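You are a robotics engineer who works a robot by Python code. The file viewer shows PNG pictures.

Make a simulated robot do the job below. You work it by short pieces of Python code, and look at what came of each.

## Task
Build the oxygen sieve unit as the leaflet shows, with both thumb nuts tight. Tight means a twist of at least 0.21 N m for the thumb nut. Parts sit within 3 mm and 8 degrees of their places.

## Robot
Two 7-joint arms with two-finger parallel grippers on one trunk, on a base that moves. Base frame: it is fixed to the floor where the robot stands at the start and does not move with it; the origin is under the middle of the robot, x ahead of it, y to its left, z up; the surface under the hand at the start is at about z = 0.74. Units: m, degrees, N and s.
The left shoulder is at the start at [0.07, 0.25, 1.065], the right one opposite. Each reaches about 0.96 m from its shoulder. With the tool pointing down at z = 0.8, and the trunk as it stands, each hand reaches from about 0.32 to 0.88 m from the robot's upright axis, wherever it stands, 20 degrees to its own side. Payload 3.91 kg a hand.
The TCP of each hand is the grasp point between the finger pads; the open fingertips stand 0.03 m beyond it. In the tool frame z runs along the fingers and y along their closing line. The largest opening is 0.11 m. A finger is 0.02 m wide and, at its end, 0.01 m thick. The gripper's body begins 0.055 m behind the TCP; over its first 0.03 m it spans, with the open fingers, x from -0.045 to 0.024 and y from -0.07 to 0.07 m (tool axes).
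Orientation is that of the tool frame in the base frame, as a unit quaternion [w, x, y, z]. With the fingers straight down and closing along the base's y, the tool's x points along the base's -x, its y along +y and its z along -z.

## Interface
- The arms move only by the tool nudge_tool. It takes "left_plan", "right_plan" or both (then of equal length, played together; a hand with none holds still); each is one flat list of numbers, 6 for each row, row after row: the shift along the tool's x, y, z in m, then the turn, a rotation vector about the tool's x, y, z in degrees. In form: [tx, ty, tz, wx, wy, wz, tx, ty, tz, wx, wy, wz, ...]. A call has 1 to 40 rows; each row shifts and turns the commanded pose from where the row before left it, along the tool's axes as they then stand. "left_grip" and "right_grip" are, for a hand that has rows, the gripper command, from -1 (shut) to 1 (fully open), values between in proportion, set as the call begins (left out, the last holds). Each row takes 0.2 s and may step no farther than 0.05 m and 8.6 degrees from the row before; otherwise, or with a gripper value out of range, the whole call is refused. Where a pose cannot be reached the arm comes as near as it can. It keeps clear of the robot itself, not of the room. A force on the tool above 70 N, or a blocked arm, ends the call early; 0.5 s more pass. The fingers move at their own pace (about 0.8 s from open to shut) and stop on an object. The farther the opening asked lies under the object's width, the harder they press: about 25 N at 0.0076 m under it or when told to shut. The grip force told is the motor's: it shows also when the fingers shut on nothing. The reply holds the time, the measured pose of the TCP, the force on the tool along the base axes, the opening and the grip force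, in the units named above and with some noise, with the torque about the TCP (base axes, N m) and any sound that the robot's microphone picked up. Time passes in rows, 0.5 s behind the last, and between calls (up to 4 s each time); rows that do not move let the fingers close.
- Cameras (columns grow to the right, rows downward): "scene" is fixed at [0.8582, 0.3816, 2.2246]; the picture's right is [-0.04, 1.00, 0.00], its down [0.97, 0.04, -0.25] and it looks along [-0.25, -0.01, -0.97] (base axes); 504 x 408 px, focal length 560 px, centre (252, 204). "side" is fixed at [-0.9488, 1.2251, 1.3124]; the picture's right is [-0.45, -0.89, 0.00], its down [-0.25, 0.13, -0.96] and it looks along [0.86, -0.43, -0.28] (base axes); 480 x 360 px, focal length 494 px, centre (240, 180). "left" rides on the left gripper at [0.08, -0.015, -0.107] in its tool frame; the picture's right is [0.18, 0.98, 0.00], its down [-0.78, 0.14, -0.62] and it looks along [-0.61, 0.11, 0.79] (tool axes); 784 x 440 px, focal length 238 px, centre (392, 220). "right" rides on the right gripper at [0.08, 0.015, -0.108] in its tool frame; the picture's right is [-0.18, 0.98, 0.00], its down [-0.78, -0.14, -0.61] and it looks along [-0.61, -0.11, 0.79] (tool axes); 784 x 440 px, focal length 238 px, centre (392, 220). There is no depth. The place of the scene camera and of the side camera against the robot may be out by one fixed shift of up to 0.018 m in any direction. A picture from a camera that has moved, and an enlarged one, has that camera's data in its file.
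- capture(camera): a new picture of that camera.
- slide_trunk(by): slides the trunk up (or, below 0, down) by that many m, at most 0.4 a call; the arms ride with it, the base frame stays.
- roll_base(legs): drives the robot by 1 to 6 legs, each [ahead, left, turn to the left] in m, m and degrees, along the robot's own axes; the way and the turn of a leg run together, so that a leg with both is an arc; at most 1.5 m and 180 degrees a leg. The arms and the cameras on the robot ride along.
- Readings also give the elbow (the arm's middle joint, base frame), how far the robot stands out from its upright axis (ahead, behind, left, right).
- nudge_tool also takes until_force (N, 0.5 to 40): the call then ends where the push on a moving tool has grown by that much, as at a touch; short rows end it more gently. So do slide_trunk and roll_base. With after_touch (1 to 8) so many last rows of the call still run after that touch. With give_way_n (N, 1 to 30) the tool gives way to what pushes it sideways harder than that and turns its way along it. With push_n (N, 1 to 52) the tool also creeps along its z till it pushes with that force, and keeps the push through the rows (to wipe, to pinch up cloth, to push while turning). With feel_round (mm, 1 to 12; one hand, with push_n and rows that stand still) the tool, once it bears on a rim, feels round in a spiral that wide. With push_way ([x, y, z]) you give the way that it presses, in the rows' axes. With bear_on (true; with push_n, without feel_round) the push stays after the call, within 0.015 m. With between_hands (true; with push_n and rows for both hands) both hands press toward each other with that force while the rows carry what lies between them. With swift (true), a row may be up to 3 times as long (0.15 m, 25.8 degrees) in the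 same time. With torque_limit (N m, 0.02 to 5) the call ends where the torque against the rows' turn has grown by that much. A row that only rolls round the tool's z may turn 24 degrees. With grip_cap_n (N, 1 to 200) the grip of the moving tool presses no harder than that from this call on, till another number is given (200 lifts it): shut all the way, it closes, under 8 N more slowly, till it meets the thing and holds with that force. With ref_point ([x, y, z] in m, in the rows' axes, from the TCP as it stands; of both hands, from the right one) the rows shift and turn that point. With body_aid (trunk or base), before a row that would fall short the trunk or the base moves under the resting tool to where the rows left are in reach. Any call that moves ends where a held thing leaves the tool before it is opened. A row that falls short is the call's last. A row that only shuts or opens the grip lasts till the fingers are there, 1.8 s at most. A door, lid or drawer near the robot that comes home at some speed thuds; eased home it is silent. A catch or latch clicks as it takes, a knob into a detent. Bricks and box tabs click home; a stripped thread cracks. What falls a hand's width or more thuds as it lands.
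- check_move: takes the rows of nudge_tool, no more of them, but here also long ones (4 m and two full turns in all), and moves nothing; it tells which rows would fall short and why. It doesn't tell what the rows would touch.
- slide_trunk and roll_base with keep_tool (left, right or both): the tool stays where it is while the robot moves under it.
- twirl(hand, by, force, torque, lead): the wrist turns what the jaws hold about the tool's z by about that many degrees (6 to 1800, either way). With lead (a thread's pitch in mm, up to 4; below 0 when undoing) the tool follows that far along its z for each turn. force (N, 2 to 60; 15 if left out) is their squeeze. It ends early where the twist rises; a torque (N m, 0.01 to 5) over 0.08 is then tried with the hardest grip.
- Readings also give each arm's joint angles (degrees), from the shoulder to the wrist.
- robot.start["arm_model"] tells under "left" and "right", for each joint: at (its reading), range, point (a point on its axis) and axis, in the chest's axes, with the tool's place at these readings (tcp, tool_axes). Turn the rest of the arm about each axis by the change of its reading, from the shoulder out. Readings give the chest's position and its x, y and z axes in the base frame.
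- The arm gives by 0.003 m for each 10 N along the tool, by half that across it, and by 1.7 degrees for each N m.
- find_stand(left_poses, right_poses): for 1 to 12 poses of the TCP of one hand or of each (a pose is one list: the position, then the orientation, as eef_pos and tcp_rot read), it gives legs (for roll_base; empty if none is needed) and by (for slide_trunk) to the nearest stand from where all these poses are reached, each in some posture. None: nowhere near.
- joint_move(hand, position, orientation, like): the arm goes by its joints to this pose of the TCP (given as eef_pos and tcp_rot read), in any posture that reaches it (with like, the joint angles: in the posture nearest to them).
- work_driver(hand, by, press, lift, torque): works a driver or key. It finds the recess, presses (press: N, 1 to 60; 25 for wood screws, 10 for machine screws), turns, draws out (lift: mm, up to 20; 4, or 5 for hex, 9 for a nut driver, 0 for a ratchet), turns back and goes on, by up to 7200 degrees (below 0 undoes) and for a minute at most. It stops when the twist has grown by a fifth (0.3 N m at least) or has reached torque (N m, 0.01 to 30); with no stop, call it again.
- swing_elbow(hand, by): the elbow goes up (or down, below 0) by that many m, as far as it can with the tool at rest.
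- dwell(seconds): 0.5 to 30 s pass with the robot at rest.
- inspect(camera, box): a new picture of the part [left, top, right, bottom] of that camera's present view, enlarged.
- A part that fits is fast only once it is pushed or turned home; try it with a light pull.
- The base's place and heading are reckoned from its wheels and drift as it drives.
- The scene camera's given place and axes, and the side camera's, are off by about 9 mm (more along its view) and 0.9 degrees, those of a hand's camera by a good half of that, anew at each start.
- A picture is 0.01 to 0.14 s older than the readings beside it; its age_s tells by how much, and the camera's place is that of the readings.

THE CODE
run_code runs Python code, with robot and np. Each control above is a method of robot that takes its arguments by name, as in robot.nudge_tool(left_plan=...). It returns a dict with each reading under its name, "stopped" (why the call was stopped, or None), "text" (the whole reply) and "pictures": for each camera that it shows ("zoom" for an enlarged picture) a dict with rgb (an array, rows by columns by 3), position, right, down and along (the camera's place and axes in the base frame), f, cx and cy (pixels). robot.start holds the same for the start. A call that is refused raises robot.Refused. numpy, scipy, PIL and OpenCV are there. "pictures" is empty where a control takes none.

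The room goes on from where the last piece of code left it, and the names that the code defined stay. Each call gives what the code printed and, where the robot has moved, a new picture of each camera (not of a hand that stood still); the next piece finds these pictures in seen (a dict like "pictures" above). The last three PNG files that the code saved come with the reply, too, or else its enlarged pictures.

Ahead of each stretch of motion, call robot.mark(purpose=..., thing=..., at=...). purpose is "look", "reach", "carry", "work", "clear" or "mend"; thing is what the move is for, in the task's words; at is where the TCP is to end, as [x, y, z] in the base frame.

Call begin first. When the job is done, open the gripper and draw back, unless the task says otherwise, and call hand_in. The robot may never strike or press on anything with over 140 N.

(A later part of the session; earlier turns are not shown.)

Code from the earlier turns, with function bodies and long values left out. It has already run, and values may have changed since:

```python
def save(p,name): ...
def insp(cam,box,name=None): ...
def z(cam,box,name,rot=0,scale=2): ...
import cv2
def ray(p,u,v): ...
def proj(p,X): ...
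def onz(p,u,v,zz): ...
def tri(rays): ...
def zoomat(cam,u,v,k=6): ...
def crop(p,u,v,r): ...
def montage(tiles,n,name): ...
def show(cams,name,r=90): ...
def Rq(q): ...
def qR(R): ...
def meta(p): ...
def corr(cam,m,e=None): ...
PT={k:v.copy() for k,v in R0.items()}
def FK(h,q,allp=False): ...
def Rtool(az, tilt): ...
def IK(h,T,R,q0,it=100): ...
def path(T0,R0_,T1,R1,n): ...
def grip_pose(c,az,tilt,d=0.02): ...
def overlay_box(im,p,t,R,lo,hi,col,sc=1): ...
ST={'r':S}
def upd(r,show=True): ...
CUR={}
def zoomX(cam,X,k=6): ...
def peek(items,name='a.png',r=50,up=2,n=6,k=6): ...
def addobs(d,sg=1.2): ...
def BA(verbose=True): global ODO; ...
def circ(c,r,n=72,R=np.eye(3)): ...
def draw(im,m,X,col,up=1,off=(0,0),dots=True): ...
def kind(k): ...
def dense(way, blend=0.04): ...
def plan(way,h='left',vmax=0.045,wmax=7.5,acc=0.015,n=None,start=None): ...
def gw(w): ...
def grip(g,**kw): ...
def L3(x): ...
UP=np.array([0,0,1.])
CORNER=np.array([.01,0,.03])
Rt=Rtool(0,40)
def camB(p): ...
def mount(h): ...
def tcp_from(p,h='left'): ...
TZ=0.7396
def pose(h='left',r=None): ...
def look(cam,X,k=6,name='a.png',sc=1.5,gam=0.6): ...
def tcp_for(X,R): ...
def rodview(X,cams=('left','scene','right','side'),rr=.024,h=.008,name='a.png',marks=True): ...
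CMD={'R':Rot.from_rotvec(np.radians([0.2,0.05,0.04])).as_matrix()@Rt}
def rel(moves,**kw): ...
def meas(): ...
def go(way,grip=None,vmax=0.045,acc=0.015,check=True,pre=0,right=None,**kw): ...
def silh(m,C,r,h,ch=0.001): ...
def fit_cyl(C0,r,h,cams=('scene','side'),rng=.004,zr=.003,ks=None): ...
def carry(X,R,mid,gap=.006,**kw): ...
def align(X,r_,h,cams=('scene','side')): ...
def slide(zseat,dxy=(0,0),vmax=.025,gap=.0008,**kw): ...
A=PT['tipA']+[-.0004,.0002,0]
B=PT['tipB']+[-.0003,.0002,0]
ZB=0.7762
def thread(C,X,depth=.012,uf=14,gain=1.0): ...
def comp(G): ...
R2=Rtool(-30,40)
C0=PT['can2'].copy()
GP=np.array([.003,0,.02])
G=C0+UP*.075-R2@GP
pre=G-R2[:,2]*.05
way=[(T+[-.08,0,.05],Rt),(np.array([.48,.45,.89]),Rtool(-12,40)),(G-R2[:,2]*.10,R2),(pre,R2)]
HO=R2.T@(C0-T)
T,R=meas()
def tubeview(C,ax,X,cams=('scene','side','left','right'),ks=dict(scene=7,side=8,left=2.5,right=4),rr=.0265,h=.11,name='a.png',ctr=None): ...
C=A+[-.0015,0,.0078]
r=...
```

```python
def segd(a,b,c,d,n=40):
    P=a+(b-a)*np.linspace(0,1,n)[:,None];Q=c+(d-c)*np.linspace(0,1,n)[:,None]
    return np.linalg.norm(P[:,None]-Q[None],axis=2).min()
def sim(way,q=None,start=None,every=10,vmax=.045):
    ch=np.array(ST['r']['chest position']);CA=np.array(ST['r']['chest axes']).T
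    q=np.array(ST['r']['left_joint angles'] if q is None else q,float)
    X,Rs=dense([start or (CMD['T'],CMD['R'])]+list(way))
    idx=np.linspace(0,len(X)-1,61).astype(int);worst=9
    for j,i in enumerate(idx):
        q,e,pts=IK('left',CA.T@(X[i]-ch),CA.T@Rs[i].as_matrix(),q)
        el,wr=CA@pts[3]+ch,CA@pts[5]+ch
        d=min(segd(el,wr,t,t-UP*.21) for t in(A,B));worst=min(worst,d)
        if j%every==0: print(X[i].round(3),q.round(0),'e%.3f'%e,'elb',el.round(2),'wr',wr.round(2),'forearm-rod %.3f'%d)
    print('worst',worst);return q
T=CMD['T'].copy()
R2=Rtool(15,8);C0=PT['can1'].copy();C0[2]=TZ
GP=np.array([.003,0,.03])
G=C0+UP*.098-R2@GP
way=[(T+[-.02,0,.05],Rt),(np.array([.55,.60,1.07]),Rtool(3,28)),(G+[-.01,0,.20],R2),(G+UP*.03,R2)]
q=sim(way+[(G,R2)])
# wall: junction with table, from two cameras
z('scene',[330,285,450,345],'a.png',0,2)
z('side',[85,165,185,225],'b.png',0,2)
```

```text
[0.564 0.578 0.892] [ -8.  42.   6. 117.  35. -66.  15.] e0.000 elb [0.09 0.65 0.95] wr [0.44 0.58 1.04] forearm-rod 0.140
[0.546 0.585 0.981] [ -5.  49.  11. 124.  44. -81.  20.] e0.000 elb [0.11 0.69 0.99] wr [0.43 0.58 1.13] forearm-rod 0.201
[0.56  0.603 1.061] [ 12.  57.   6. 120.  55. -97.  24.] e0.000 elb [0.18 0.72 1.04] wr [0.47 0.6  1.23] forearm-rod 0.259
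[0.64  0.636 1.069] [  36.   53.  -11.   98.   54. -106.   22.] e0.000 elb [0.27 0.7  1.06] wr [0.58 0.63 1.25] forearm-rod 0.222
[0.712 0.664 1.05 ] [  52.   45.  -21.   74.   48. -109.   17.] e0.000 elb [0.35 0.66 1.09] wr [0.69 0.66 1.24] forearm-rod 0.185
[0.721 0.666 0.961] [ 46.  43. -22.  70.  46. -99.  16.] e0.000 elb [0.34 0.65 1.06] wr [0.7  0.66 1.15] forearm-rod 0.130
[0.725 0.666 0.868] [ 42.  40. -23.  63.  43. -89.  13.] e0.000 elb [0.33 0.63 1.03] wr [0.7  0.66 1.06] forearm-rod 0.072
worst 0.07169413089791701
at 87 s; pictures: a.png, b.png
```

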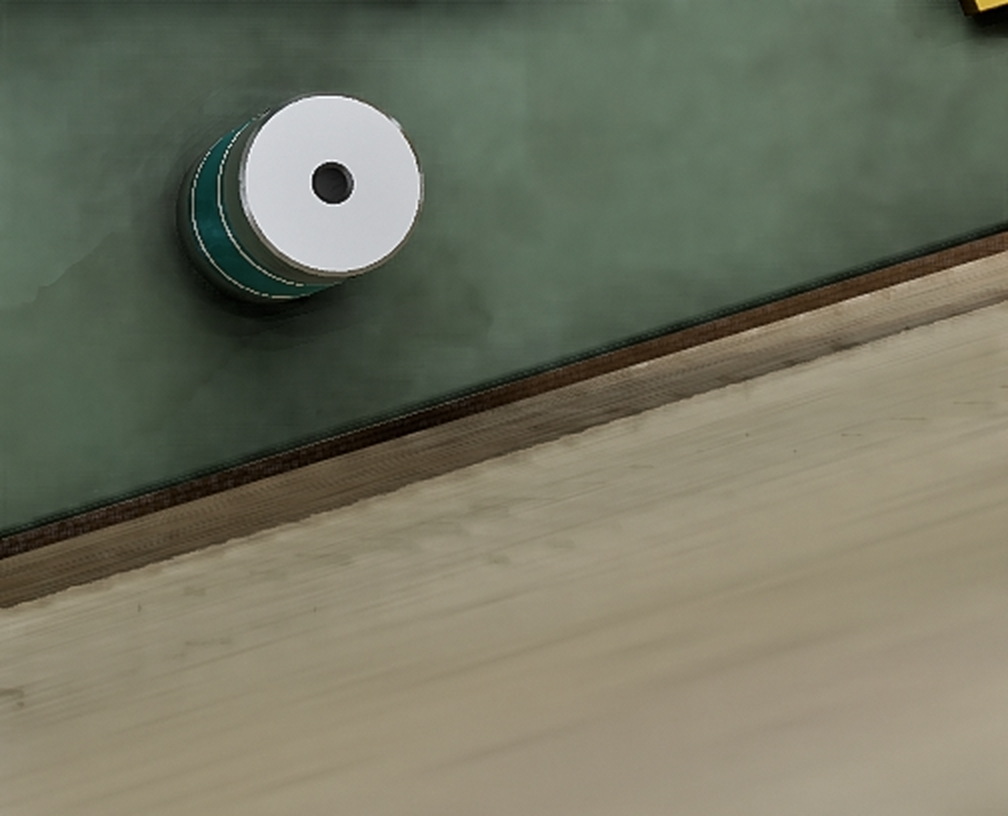

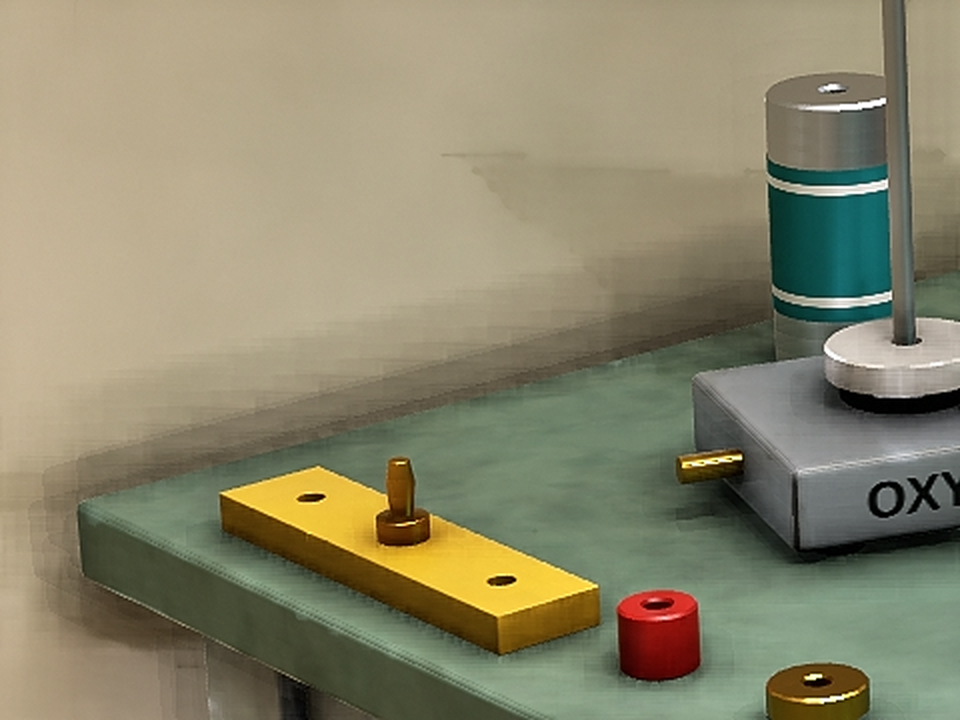

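```python
R2=Rtool(5,0);GP=np.array([0,0,.03])
G=C0+UP*.098-R2@GP
way=[(T+[-.015,0,.05],Rt),(np.array([.55,.60,1.08]),Rtool(2,26),.06),(G+[-.01,0,.20],R2,.06),(G+UP*.08,R2)]
q=sim(way+[(G,R2)],every=20)
print(robot.check_move(left_plan=plan(way+[(G,R2)],start=(CMD['T'],CMD['R'])))['text'])
robot.mark(purpose='clear',thing='canister on the right rod',at=L3([.55,.60,1.08]))
r=grip(gw(.081))
robot.mark(purpose='reach',thing='second canister',at=L3(G))
r=go(way)
q=sim([(G,R2)],every=30)
```

```text
[0.564 0.578 0.892] [ -8.  42.   6. 117.  35. -66.  15.] e0.000 elb [0.09 0.65 0.95] wr [0.44 0.58 1.04] forearm-rod 0.140
[0.563 0.603 1.063] [ 14.  57.   5. 119.  57. -98.  23.] e0.000 elb [0.18 0.72 1.04] wr [0.48 0.6  1.23] forearm-rod 0.259
[0.708 0.662 1.048] [  56.   45.  -26.   68.   51. -113.    7.] e0.000 elb [0.36 0.66 1.1 ] wr [0.71 0.66 1.24] forearm-rod 0.186
[0.726 0.666 0.868] [ 48.  39. -28.  54.  46. -93.   1.] e0.000 elb [0.36 0.63 1.05] wr [0.73 0.67 1.06] forearm-rod 0.078
worst 0.07821958616090205
every row is in reach
t 87.3 stop: None pos [0.5633 0.5778 0.8927] F [-0.1, -0.3, -0.1] M [0.03, 0.01, -0.02] w 0.0813 gf 0.1
   q [-8.6, 42.2, 6.2, 117.4, 34.7, -66.6, 14.8] elb [0.0832, 0.6509, 0.9536] chest [0.0444, 0.1339, 1.2484]
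t 90.4 stop: None pos [0.7259 0.6664 0.9493] F [0.3, -0.1, -0.1] M [0.0, 0.0, -0.02] w 0.0813 gf 0.0
   q [55.3, 46.4, -39.0, 61.9, 57.8, -98.1, 7.4] elb [0.3518, 0.6627, 1.1001] chest [0.0448, 0.1342, 1.2477]
   rows 13 err mm [-0.   0.7  2.4] deg [ 0.07 -0.39  0.16]
[0.726 0.666 0.948] [ 56.  46. -39.  60.  58. -98.   7.] e0.000 elb [0.36 0.66 1.1 ] wr [0.73 0.67 1.14] forearm-rod 0.135
[0.726 0.666 0.908] [ 53.  45. -40.  58.  57. -94.   6.] e0.000 elb [0.36 0.65 1.08] wr [0.73 0.67 1.1 ] forearm-rod 0.108
[0.726 0.666 0.868] [ 51.  43. -40.  54.  56. -90.   4.] e0.000 elb [0.36 0.65 1.07] wr [0.73 0.67 1.06] forearm-rod 0.082
worst 0.08187380388073752
at 90 s; pictures: scene, left, side
```

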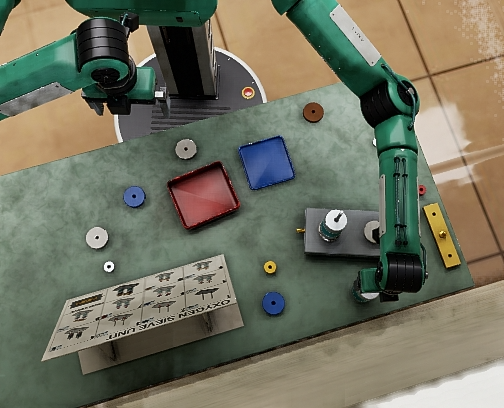

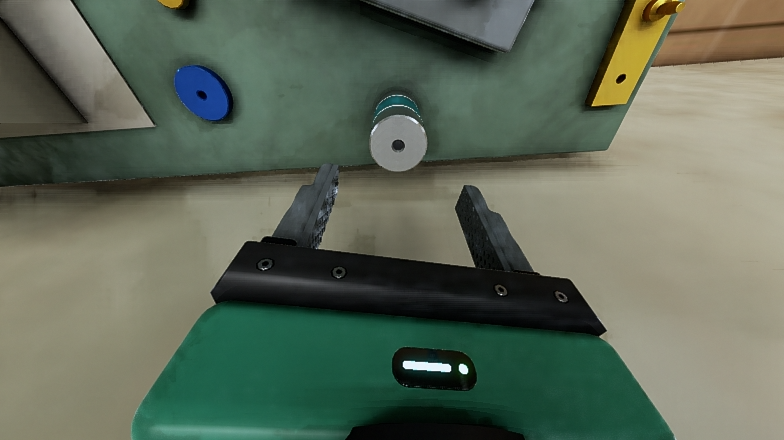

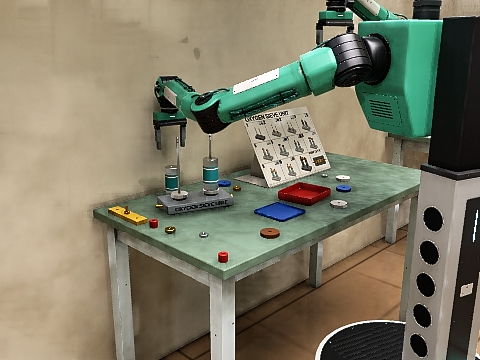

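```python
ch=np.array(ST['r']['chest position']);CA=np.array(ST['r']['chest axes']).T
q0=ST['r']['left_joint angles']
for qq in (q0,q):
    _,_,pts,axs=FK('left',qq,True);P=pts@CA.T+ch
    print(P[3],P[4],P[5],[round(segd(P[4],P[5],t,t-UP*.2),3) for t in(A,B)])
_,_,pts,axs=FK('left',q0,True);P=pts@CA.T+ch
tiles=[]
for cam,k in(('side',4),('right',2.5)):
    im,m=look(cam,np.array([.6,.68,1.05]),k,None,sc=1)
    sc=800/im.shape[1];im=cv2.resize(im,None,fx=sc,fy=sc)
    L=P[4]+(P[5]-P[4])*np.linspace(0,1,12)[:,None]
    draw(im,m,L,(255,0,0),sc);draw(im,m,L-UP*.045,(255,255,0),sc);draw(im,m,L-UP*.06,(0,0,255),sc)
    t=np.zeros((600,800,3),np.uint8);t[:im.shape[0]]=im[:600];tiles.append(t)
montage(tiles,2,'a.png')
peek([('left','can1'),('left','blu2'),('left','br2')],name='b.png',r=80)
```

```text
[0.3544 0.6633 1.0985] [0.4737 0.6753 1.1055] [0.7223 0.6648 1.143 ] [np.float64(0.16), np.float64(0.131)]
[0.3567 0.6451 1.0715] [0.4748 0.6631 1.0594] [0.7264 0.6659 1.0576] [np.float64(0.11), np.float64(0.075)]
at 90 s; pictures: a.png, b.png
```

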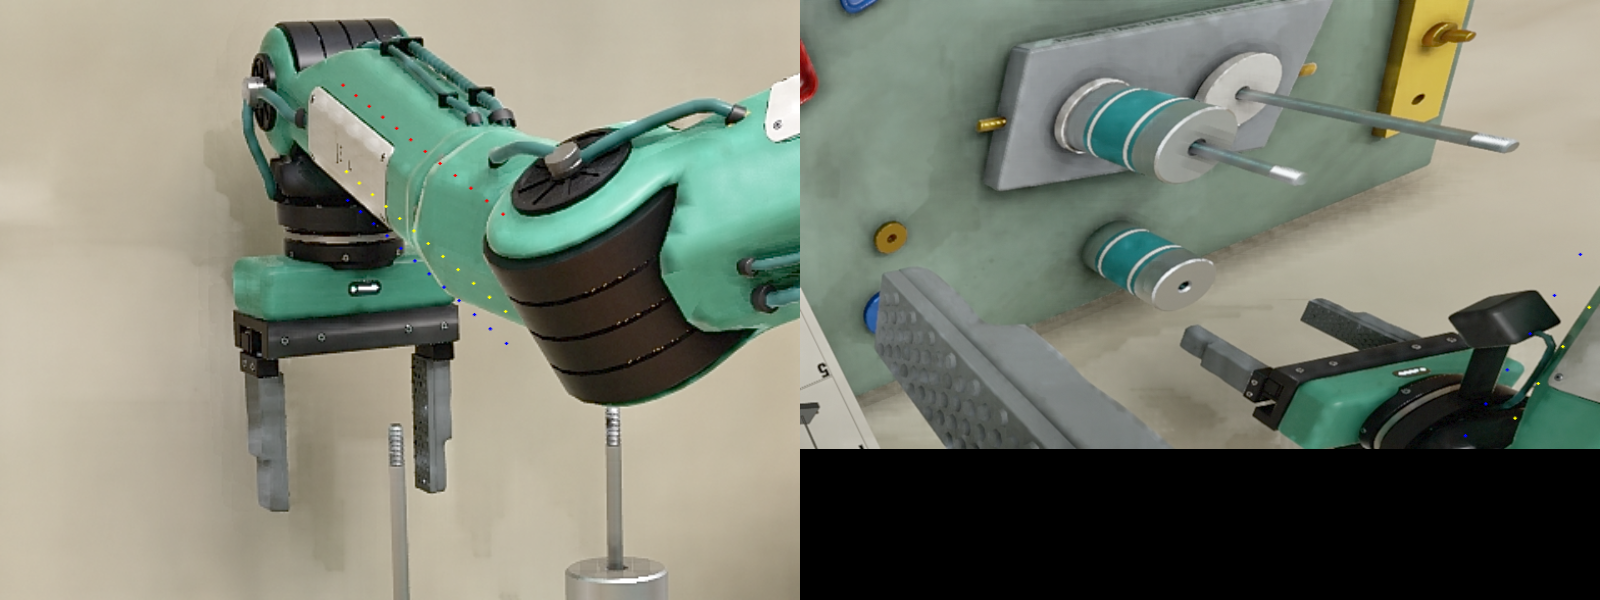

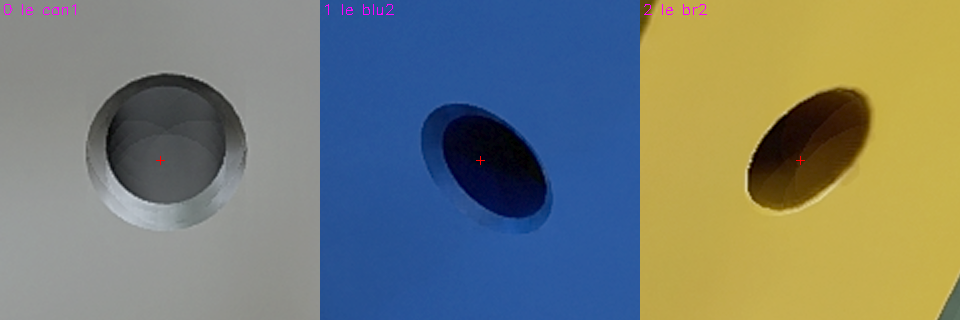

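```python
G=C0+UP*.0975-R2@GP+[-.0005,.0003,0]
robot.mark(purpose='reach',thing='second canister',at=L3(G))
r=go([(comp(G),R2)],acc=0.01,vmax=.025)
r=grip(-1)
assert 0.048<r['left_width']<0.056
T,R=meas();HO=R2.T@(C0-T);print(HO);HO[1]=0
look('left',PT['can1'],4,'b.png')
R3=Rtool(0,0)
T=CMD['T'].copy();H=tcp_for(B+UP*.006,R3)
way=[(np.array([T[0]-.01,T[1],H[2]+.035]),R2,.06),(H+UP*.035,R3,.02),(H,R3)]
q=sim(way,every=15)
print(robot.check_move(left_plan=plan(way,start=(CMD['T'],CMD['R'])))['text'])
```

```text
t 91.9 stop: None pos [0.7267 0.6644 0.8659] F [0.0, 0.2, 0.5] M [-0.01, -0.02, 0.02] w 0.0813 gf 0.1
   q [50.6, 43.2, -39.5, 55.9, 55.7, -89.7, 5.0] elb [0.3539, 0.6477, 1.0688] chest [0.045, 0.1342, 1.2477]
   rows 6 err mm [ 1.1 -0.7  1.4] deg [-0.11 -0.43  0.1 ]
t 93.0 stop: None pos [0.7264 0.6645 0.8664] F [0.0, -0.6, 0.2] M [0.05, -0.02, 0.01] w 0.0511 gf 25.3
   q [50.7, 43.2, -39.6, 55.7, 55.8, -90.0, 4.9] elb [0.3512, 0.648, 1.0721] chest [0.045, 0.1342, 1.2476]
[0.0004 0.001  0.1278]
[0.726 0.665 0.866] [ 51.  43. -40.  54.  56. -90.   4.] e0.000 elb [0.36 0.64 1.07] wr [0.73 0.67 1.06] forearm-rod 0.080
[0.722 0.665 0.983] [  57.   47.  -38.   63.   58. -102.    8.] e0.000 elb [0.36 0.67 1.11] wr [0.72 0.67 1.17] forearm-rod 0.157
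[0.718 0.665 1.101] [  67.   48.  -37.   65.   59. -113.    9.] e0.000 elb [0.37 0.67 1.15] wr [0.72 0.67 1.29] forearm-rod 0.229
[0.658 0.678 1.159] [  73.   59.  -47.   77.   74. -115.   13.] e0.000 elb [0.32 0.72 1.2 ] wr [0.66 0.68 1.35] forearm-rod 0.294
[0.577 0.694 1.124] [  62.   73.  -44.   92.   82. -108.   14.] e0.000 elb [0.23 0.76 1.2 ] wr [0.58 0.69 1.31] forearm-rod 0.308
worst 0.08035946869179247
every row is in reach
at 93 s; pictures: scene, left, side, b.png
```

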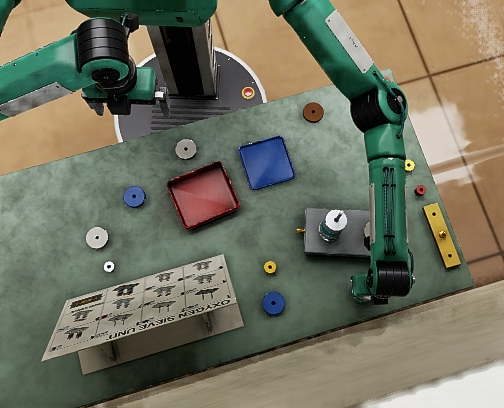

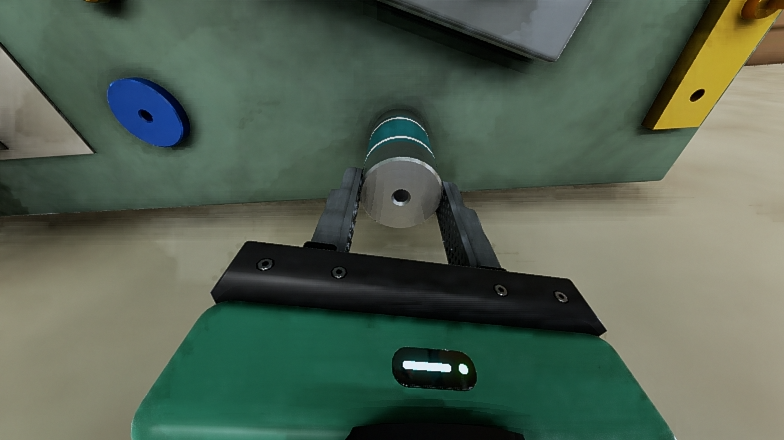

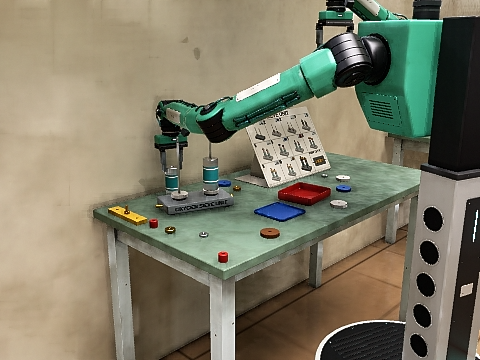

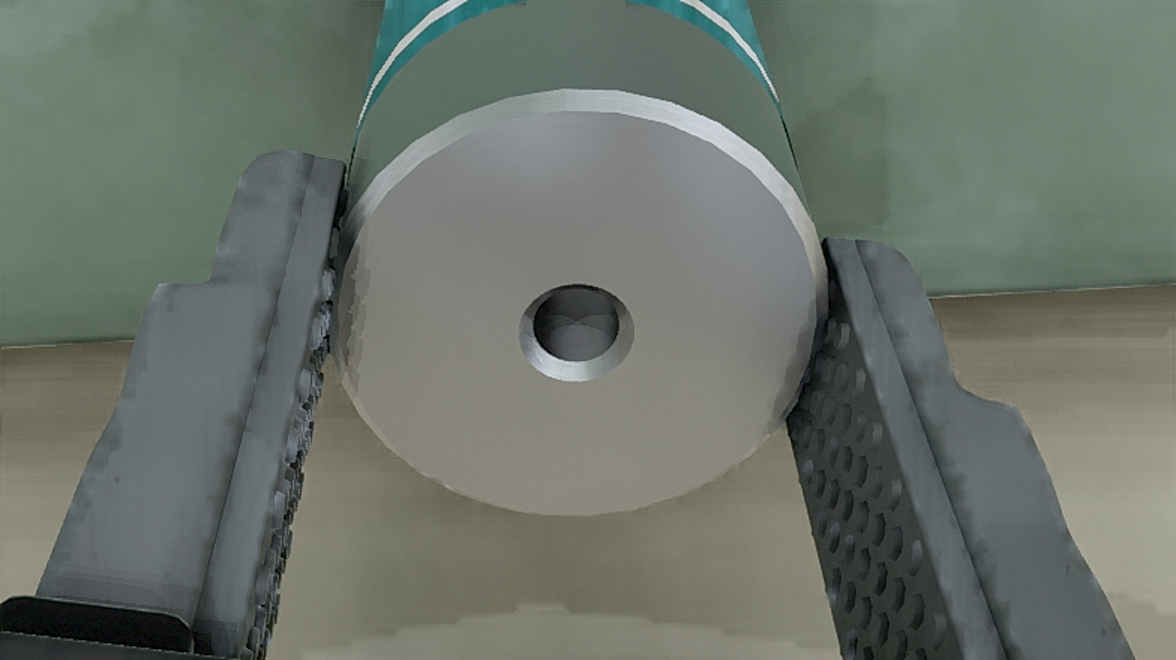

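```python
robot.mark(purpose='carry',thing='second canister onto the left rod',at=L3(tcp_for(PT['footB']+UP*.035,R3)))
r=go(way,acc=.012)
T,R=meas();print(T+R@HO-B)
tubeview(T+R@HO,UP,B,ks=dict(scene=8,side=9,left=3,right=5),ctr=B+UP*.025)
```

```text
t 96.3 stop: None pos [0.5744 0.693  1.1236] F [0.4, -0.3, -2.9] M [0.01, 0.01, -0.02] w 0.0511 gf 24.9
   q [73.0, 76.5, -59.4, 93.5, 86.4, -103.8, 15.5] elb [0.216, 0.768, 1.2268] chest [0.0442, 0.1356, 1.249]
   rows 14 err mm [-2.3 -2.1 -0.3] deg [ 0.15 -0.33  0.12]
[-0.0016 -0.0018  0.0057]
at 96 s; pictures: scene, left, side, a.png
```

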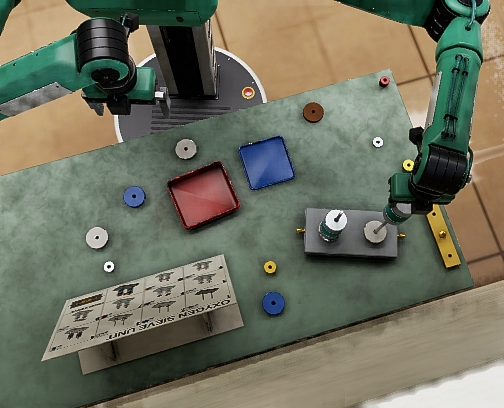

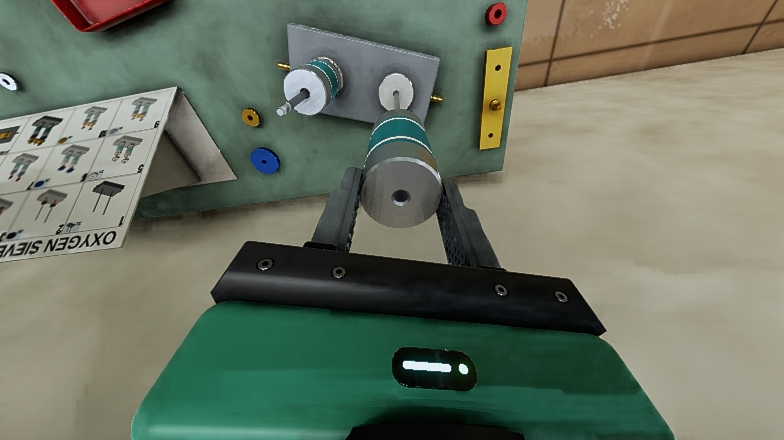

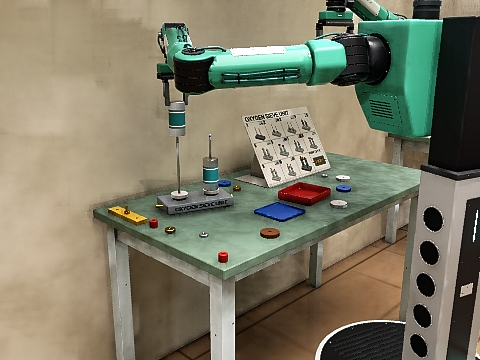

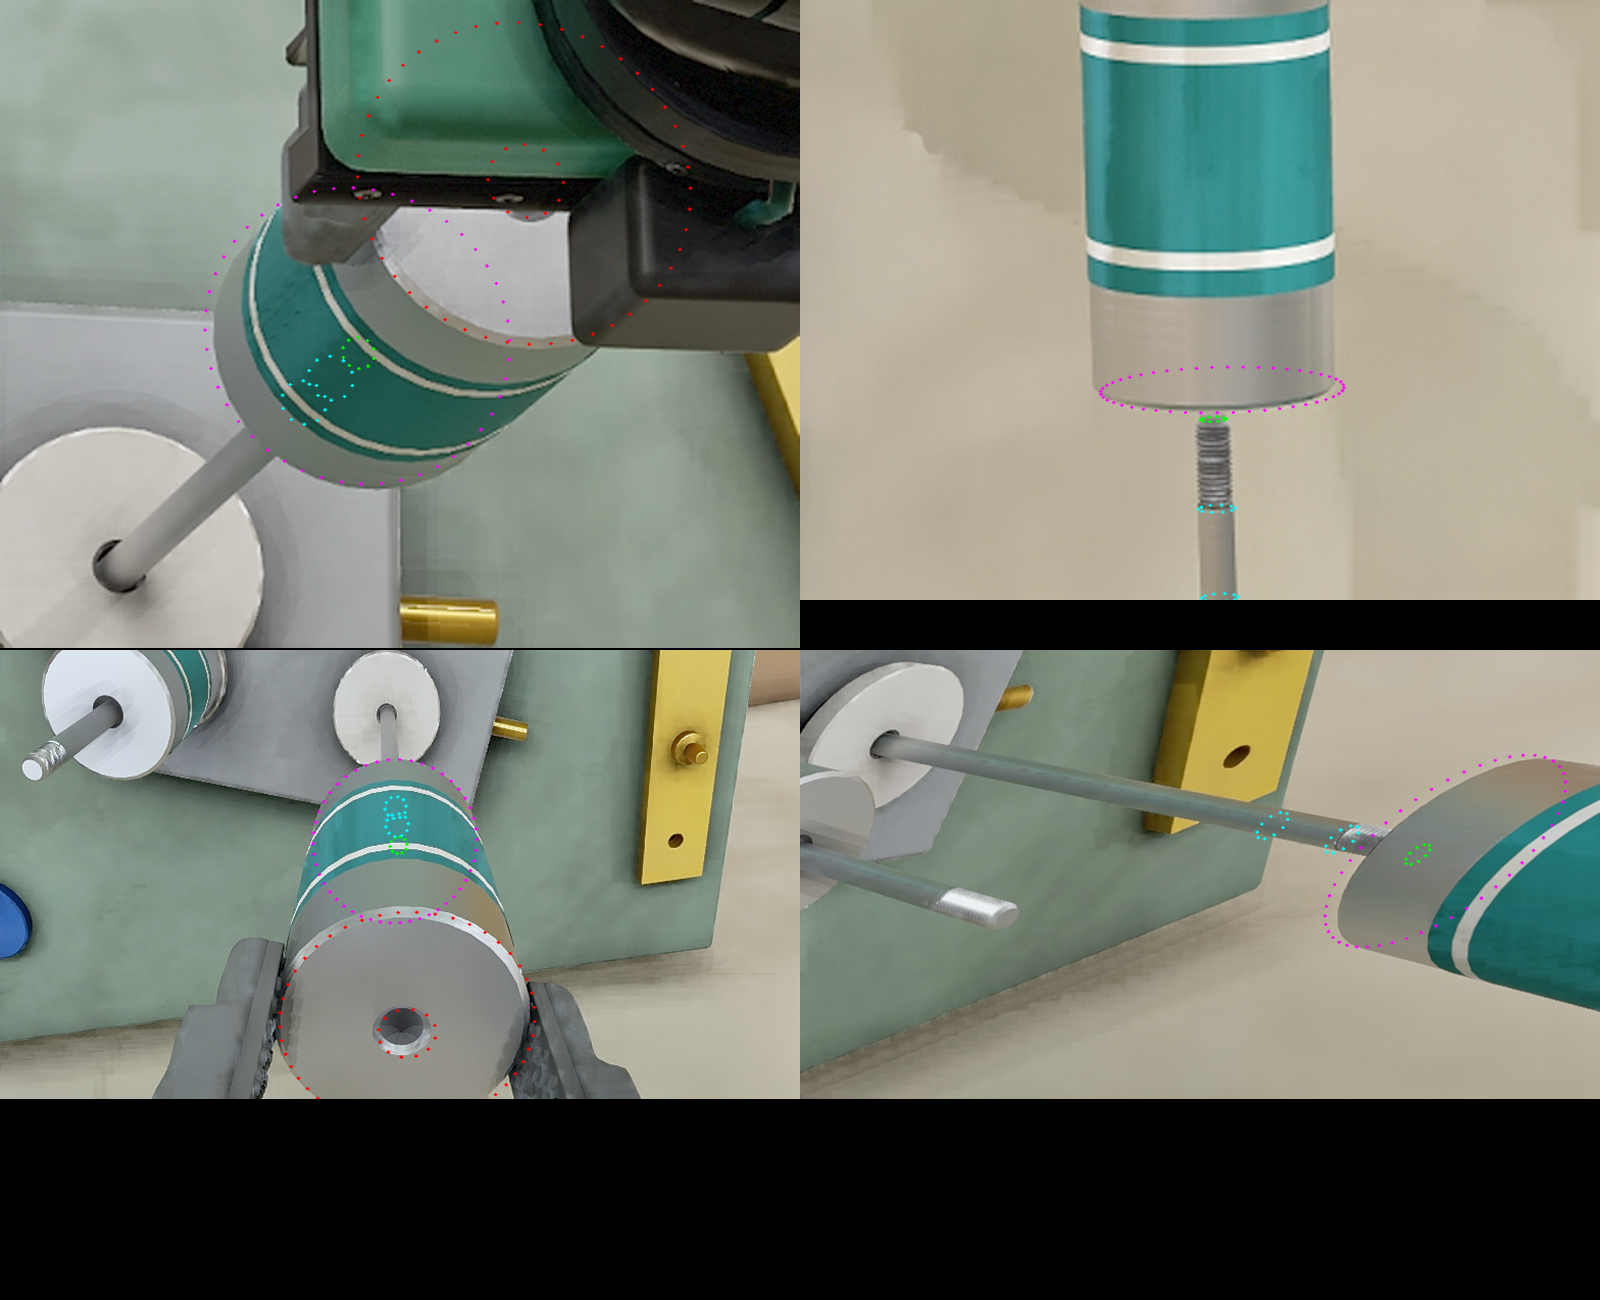

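```python
C=B+[-.0008,-.0001,.0063]
r=thread(C,B,depth=.02)
if not r['stopped'] and np.linalg.norm(r['left_contact_force'])<7:
    r=slide(0.9400-HO[2],gap=0,vmax=.018)
    look('side',PT['footB']+UP*.12,5,'a.png');
```

```text
t 97.8 stop: None pos [0.5783 0.6941 1.0963] F [-0.3, 0.4, -2.4] M [0.04, 0.02, 0.01] w 0.0511 gf 24.7
   q [70.3, 76.7, -60.2, 93.6, 85.7, -100.4, 15.4] elb [0.2168, 0.7661, 1.2186] chest [0.0442, 0.1358, 1.249]
   held bottom - tip [  1.9   0.8 -21.3]
t 100.5 stop: None pos [0.5772 0.6945 0.9398] F [-2.7, 2.7, -1.4] M [-0.02, 0.02, 0.02] w 0.0511 gf 24.4
   q [60.1, 75.8, -70.1, 91.4, 82.2, -80.8, 15.1] elb [0.2139, 0.7658, 1.1904] chest [0.0429, 0.1352, 1.2443]
   rows 12 err mm [-0.6  0.6 -0.8] deg [ 0.27 -0.29  0.17]
   held bottom [0.5767 0.6952 0.8123]
at 101 s; pictures: scene, left, side, a.png
```

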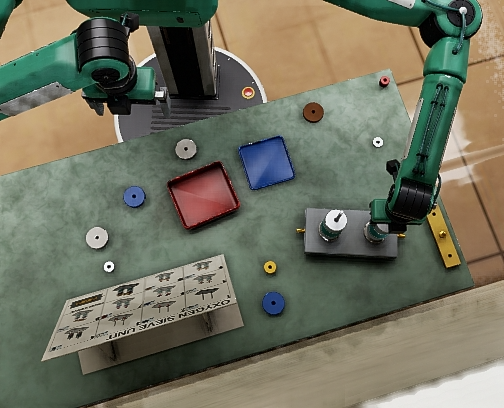

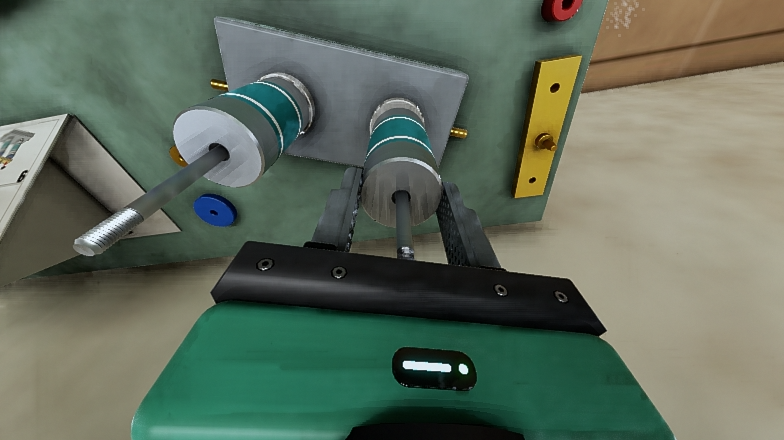

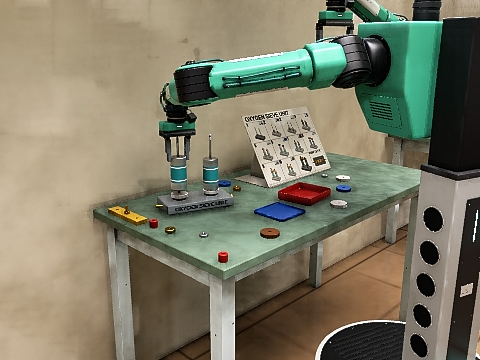

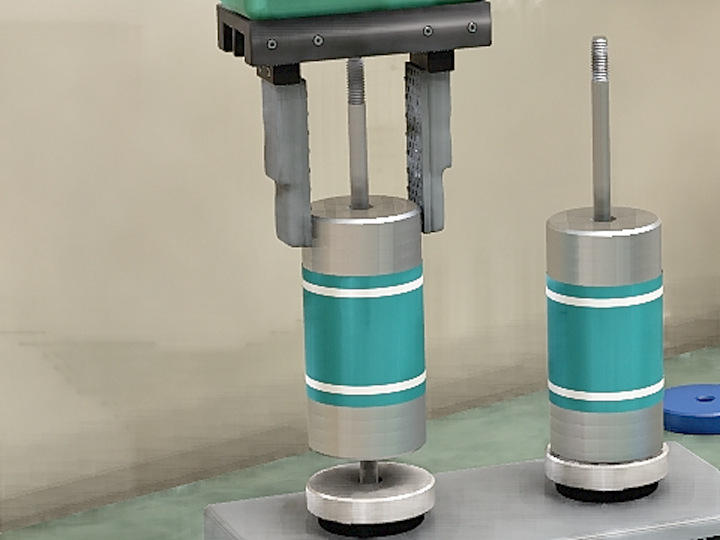

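```python
T=CMD['T'].copy()
R2=Rtool(-30,40);C0=PT['w2'].copy();C0[2]=TZ
G=C0+UP*.0025-R2@CORNER
way=[(T+[0,0,.04],R3,.02),(np.array([.48,.66,.985]),Rtool(-3,8)),(np.array([.40,.32,.90]),Rtool(-24,34)),(G+UP*.075,R2),(G+UP*.03,R2)]
q=sim(way+[(G,R2)])
print(robot.check_move(left_plan=plan(way+[(G,R2)],start=(CMD['T'],CMD['R'])))['text'])
```

```text
[0.577 0.694 0.941] [ 60.  75. -70.  90.  83. -81.  14.] e0.000 elb [0.22 0.76 1.19] wr [0.58 0.69 1.13] forearm-rod 0.141
[0.503 0.666 0.984] [ 59.  89. -70. 110.  84. -74.  20.] e0.000 elb [0.14 0.78 1.24] wr [0.48 0.67 1.17] forearm-rod 0.207
[0.458 0.567 0.962] [ 55.  92. -74. 129.  71. -62.  33.] e0.000 elb [0.12 0.78 1.25] wr [0.41 0.58 1.15] forearm-rod 0.226
[0.431 0.453 0.933] [ 50.  83. -79. 140.  47. -59.  52.] e0.000 elb [0.16 0.78 1.2 ] wr [0.36 0.48 1.11] forearm-rod 0.265
[0.404 0.339 0.904] [ 42.  66. -84. 144.  19. -69.  65.] e0.012 elb [0.23 0.74 1.11] wr [0.32 0.38 1.06] forearm-rod 0.308
[0.361 0.234 0.863] [ 33.  47. -91. 142.  -2. -78.  68.] e0.000 elb [0.27 0.66 1.  ] wr [0.26 0.29 1.01] forearm-rod 0.308
[0.344 0.195 0.772] [ 27.  40. -96. 128. -15. -71.  71.] e0.000 elb [0.25 0.62 0.96] wr [0.24 0.26 0.92] forearm-rod 0.323
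worst 0.1407188012222991
left hand would fall short: row 12, 13 (row 12: joint 4 at its end (1 is at the shoulder); short by 0.032 m and 3.0 degrees; another posture of the arm reaches the last pose; with body_aid the robot looks for a place from which the rows are in reach)
at 101 s; pictures: scene, side
```

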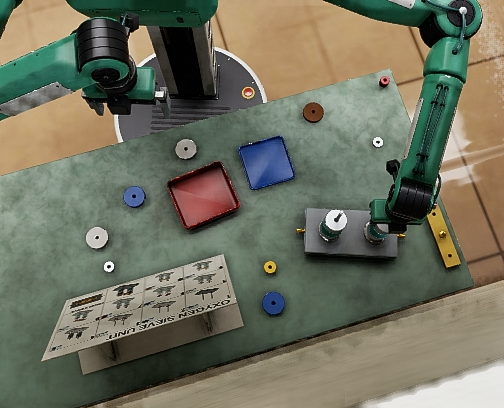

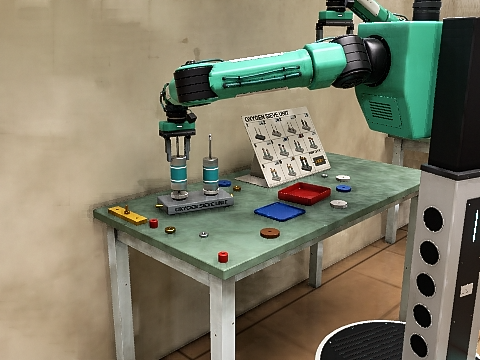

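```python
way=[(T+[0,0,.035],R3,.02),(np.array([.485,.66,.975]),Rtool(-3,6)),(np.array([.47,.33,.87]),Rtool(-20,28),.08),(G+[.01,.005,.07],R2),(G+UP*.03,R2)]
q=sim(way+[(G,R2)])
t=robot.check_move(left_plan=plan(way+[(G,R2)],start=(CMD['T'],CMD['R'])))['text'];print(t)
assert 'every row' in t
robot.mark(purpose='clear',thing='canister on the left rod',at=L3([.485,.66,.975]))
r=grip(gw(.081))
robot.mark(purpose='reach',thing='third white disc',at=L3(G))
r=go(way)
C=fit_cyl(C0,.0285,.012,cams=('scene','left'),zr=0);print(C-C0)
peek([('scene','tipA'),('scene','tipB'),('side','tipA'),('side','tipB')],name='b.png')
look('side',(PT['footA']+PT['footB'])/2+UP*.1,5,'a.png');
```

```text
[0.577 0.694 0.941] [ 60.  75. -70.  90.  83. -81.  14.] e0.000 elb [0.22 0.76 1.19] wr [0.58 0.69 1.13] forearm-rod 0.141
[0.501 0.661 0.974] [ 58.  88. -70. 110.  83. -74.  20.] e0.000 elb [0.14 0.78 1.23] wr [0.48 0.66 1.16] forearm-rod 0.199
[0.48  0.556 0.942] [ 55.  86. -74. 125.  70. -65.  34.] e0.000 elb [0.15 0.78 1.22] wr [0.44 0.56 1.13] forearm-rod 0.193
[0.475 0.44  0.905] [ 50.  74. -77. 132.  49. -64.  51.] e0.000 elb [0.21 0.76 1.16] wr [0.41 0.46 1.08] forearm-rod 0.222
[0.456 0.33  0.872] [ 44.  59. -82. 135.  27. -70.  62.] e0.000 elb [0.27 0.71 1.09] wr [0.37 0.36 1.04] forearm-rod 0.264
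[0.387 0.237 0.85 ] [ 35.  46. -89. 138.   3. -76.  67.] e0.000 elb [0.28 0.66 1.01] wr [0.29 0.29 1.  ] forearm-rod 0.297
[0.344 0.195 0.772] [ 26.  40. -95. 128. -15. -70.  71.] e0.000 elb [0.25 0.62 0.96] wr [0.24 0.26 0.92] forearm-rod 0.326
worst 0.1407188012222991
every row is in reach
t 102.0 stop: None pos [0.5774 0.6944 0.9402] F [1.0, 0.0, 0.2] M [0.01, -0.03, -0.01] w 0.0812 gf 0.3
   q [60.1, 75.9, -70.0, 91.3, 82.4, -80.7, 14.9] elb [0.211, 0.7646, 1.1939] chest [0.045, 0.1345, 1.245]
t 106.6 stop: None pos [0.3468 0.1934 0.7979] F [0.2, -0.4, -0.2] M [0.03, 0.01, 0.02] w 0.0812 gf 0.1
   q [27.0, 40.1, -94.4, 132.0, -13.2, -73.8, 69.0] elb [0.2541, 0.6223, 0.9567] chest [0.0434, 0.1321, 1.2445]
   rows 18 err mm [ 2.2 -1.4 -3.8] deg [ 0.11 -0.32 -0.1 ]
[-0.003  -0.0002  0.    ]
at 107 s; pictures: scene, left, side, fit.png, b.png, a.png
```

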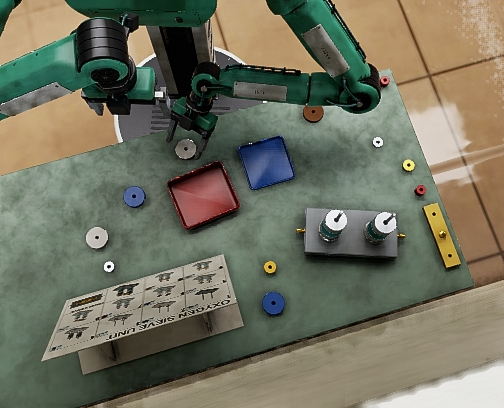

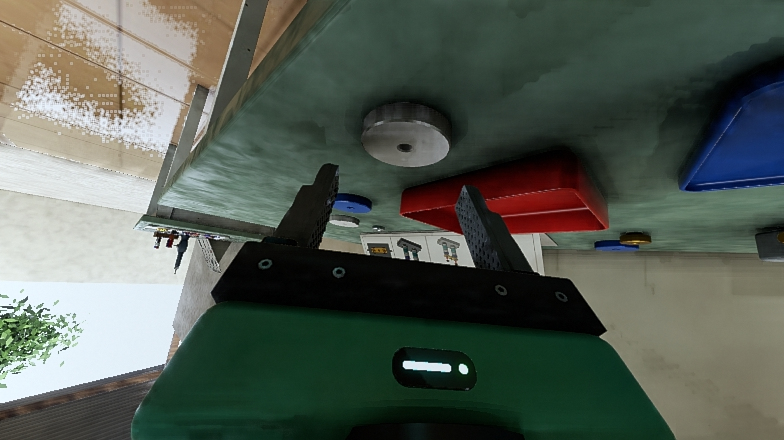

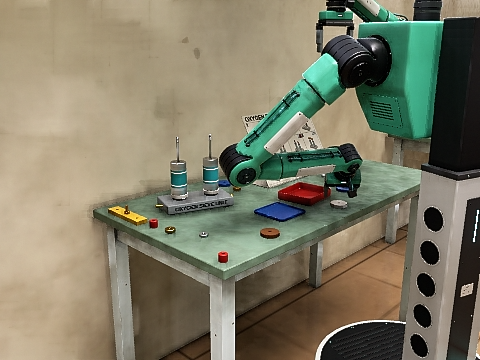

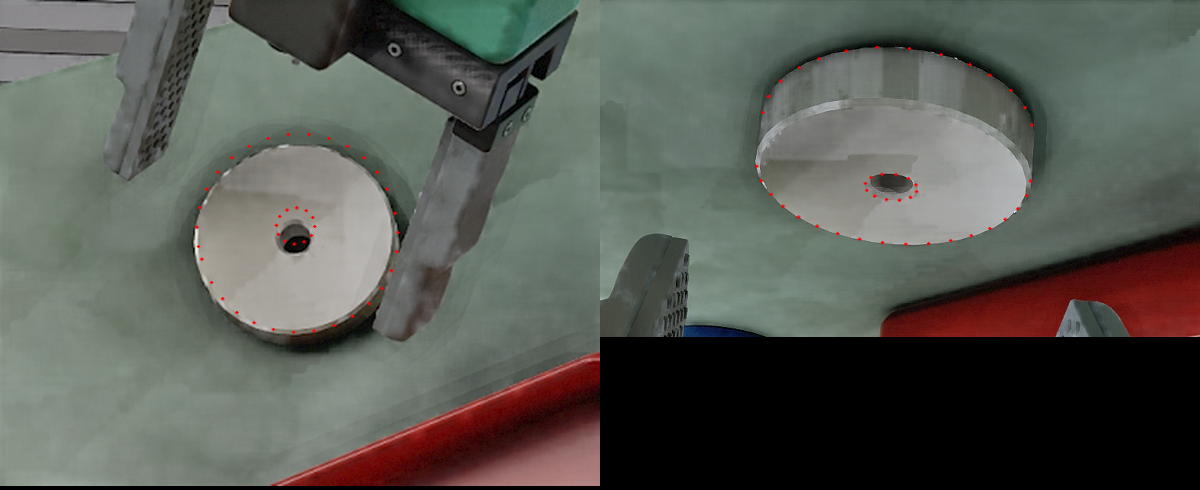

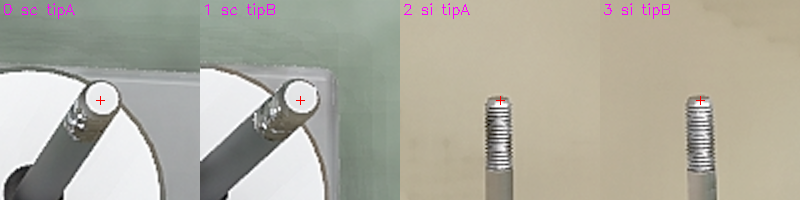

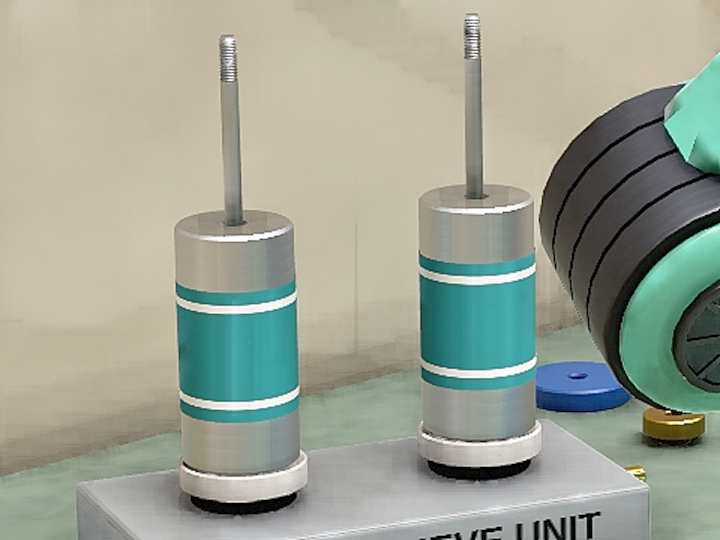

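```python
def pick(name,C0,G,R2,rr,h,wlo,whi):
    global HO
    robot.mark(purpose='reach',thing=name,at=L3(G))
    r=go([(comp(G),R2)],until_force=5,acc=0.008)
    r=grip(-1)
    assert wlo<r['left_width']<whi
    C=fit_cyl(C0,rr,h,cams=('scene',),zr=0,rng=.0025)
    T,R=meas();HO=R2.T@(C-T);print(C-C0,HO);HO[1]=0
def cway(X,R,mid,gap=.006):
    H=tcp_for(X+UP*gap,R);return mid+[(H+UP*.045,R,0.02),(H,R)]
pick('third white disc',C0,G,R2,.0285,.012,.052,.06)
T=CMD['T'].copy()
way=cway(B,Rt,[(T+[.01,.003,.06],R2),(np.array([.49,.33,.90]),Rtool(-20,40),.08),(np.array([.535,.55,1.075]),Rtool(-5,40),.06)])
q=sim(way)
robot.mark(purpose='carry',thing='third white disc onto the left rod',at=L3(tcp_for(PT['footB']+UP*.13,Rt)))
r=go(way)
C=align(B,.0285,.012)
```

```text
t 108.2 stop: None pos [0.3434 0.1951 0.7722] F [-1.2, 0.5, -0.3] M [-0.02, -0.01, -0.01] w 0.0812 gf 0.0
   q [25.9, 40.0, -95.5, 128.4, -15.6, -70.7, 70.8] elb [0.2496, 0.6243, 0.9554] chest [0.0433, 0.1321, 1.2445]
   rows 4 err mm [ 1.3 -0.4 -2.4] deg [ 0.1  -0.27 -0.04]
t 109.2 stop: None pos [0.3435 0.195  0.7723] F [-0.4, 0.6, 0.5] M [-0.02, 0.02, -0.07] w 0.055 gf 25.0
   q [25.8, 40.2, -95.4, 128.5, -15.5, -70.5, 70.8] elb [0.2479, 0.6255, 0.9576] chest [0.0434, 0.1321, 1.2444]
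[-0.002  -0.0006  0.    ] [ 0.0132 -0.0021  0.0318]
[0.342 0.196 0.774] [ 26.  41. -95. 129. -15. -70.  71.] e0.000 elb [0.25 0.63 0.96] wr [0.24 0.26 0.92] forearm-rod 0.328
[0.395 0.239 0.854] [ 34.  48. -89. 138.  -1. -73.  68.] e0.000 elb [0.27 0.66 1.01] wr [0.29 0.29 1.  ] forearm-rod 0.301
[0.472 0.321 0.898] [ 43.  60. -81. 137.  15. -65.  66.] e0.000 elb [0.26 0.72 1.09] wr [0.36 0.36 1.04] forearm-rod 0.275
[0.507 0.413 0.966] [ 51.  75. -76. 138.  31. -58.  62.] e0.000 elb [0.21 0.76 1.17] wr [0.39 0.44 1.11] forearm-rod 0.259
[0.526 0.508 1.042] [ 59.  88. -70. 135.  52. -54.  51.] e0.000 elb [0.14 0.78 1.24] wr [0.41 0.53 1.19] forearm-rod 0.265
[0.55  0.618 1.074] [ 61.  96. -67. 123.  67. -48.  35.] e0.000 elb [0.09 0.78 1.26] wr [0.43 0.62 1.22] forearm-rod 0.276
[0.566 0.694 1.029] [ 58.  96. -72. 112.  71. -39.  27.] e0.000 elb [0.09 0.78 1.26] wr [0.44 0.69 1.17] forearm-rod 0.227
worst 0.22707991376408876
t 113.5 stop: None pos [0.5662 0.6948 1.0286] F [-0.3, -0.3, 0.6] M [-0.01, -0.01, -0.03] w 0.055 gf 24.9
   q [57.5, 96.4, -71.2, 113.0, 69.6, -38.6, 27.9] elb [0.0905, 0.7807, 1.2649] chest [0.0439, 0.1341, 1.2462]
   rows 19 err mm [0.5 0.3 0.4] deg [ 0.01 -0.37 -0.04]
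seen-kin [ 2.4 -0.1 -0. ]  seen-rod [3.  0.1 6.4]
at 113 s; pictures: scene, left, side, fit.png
```

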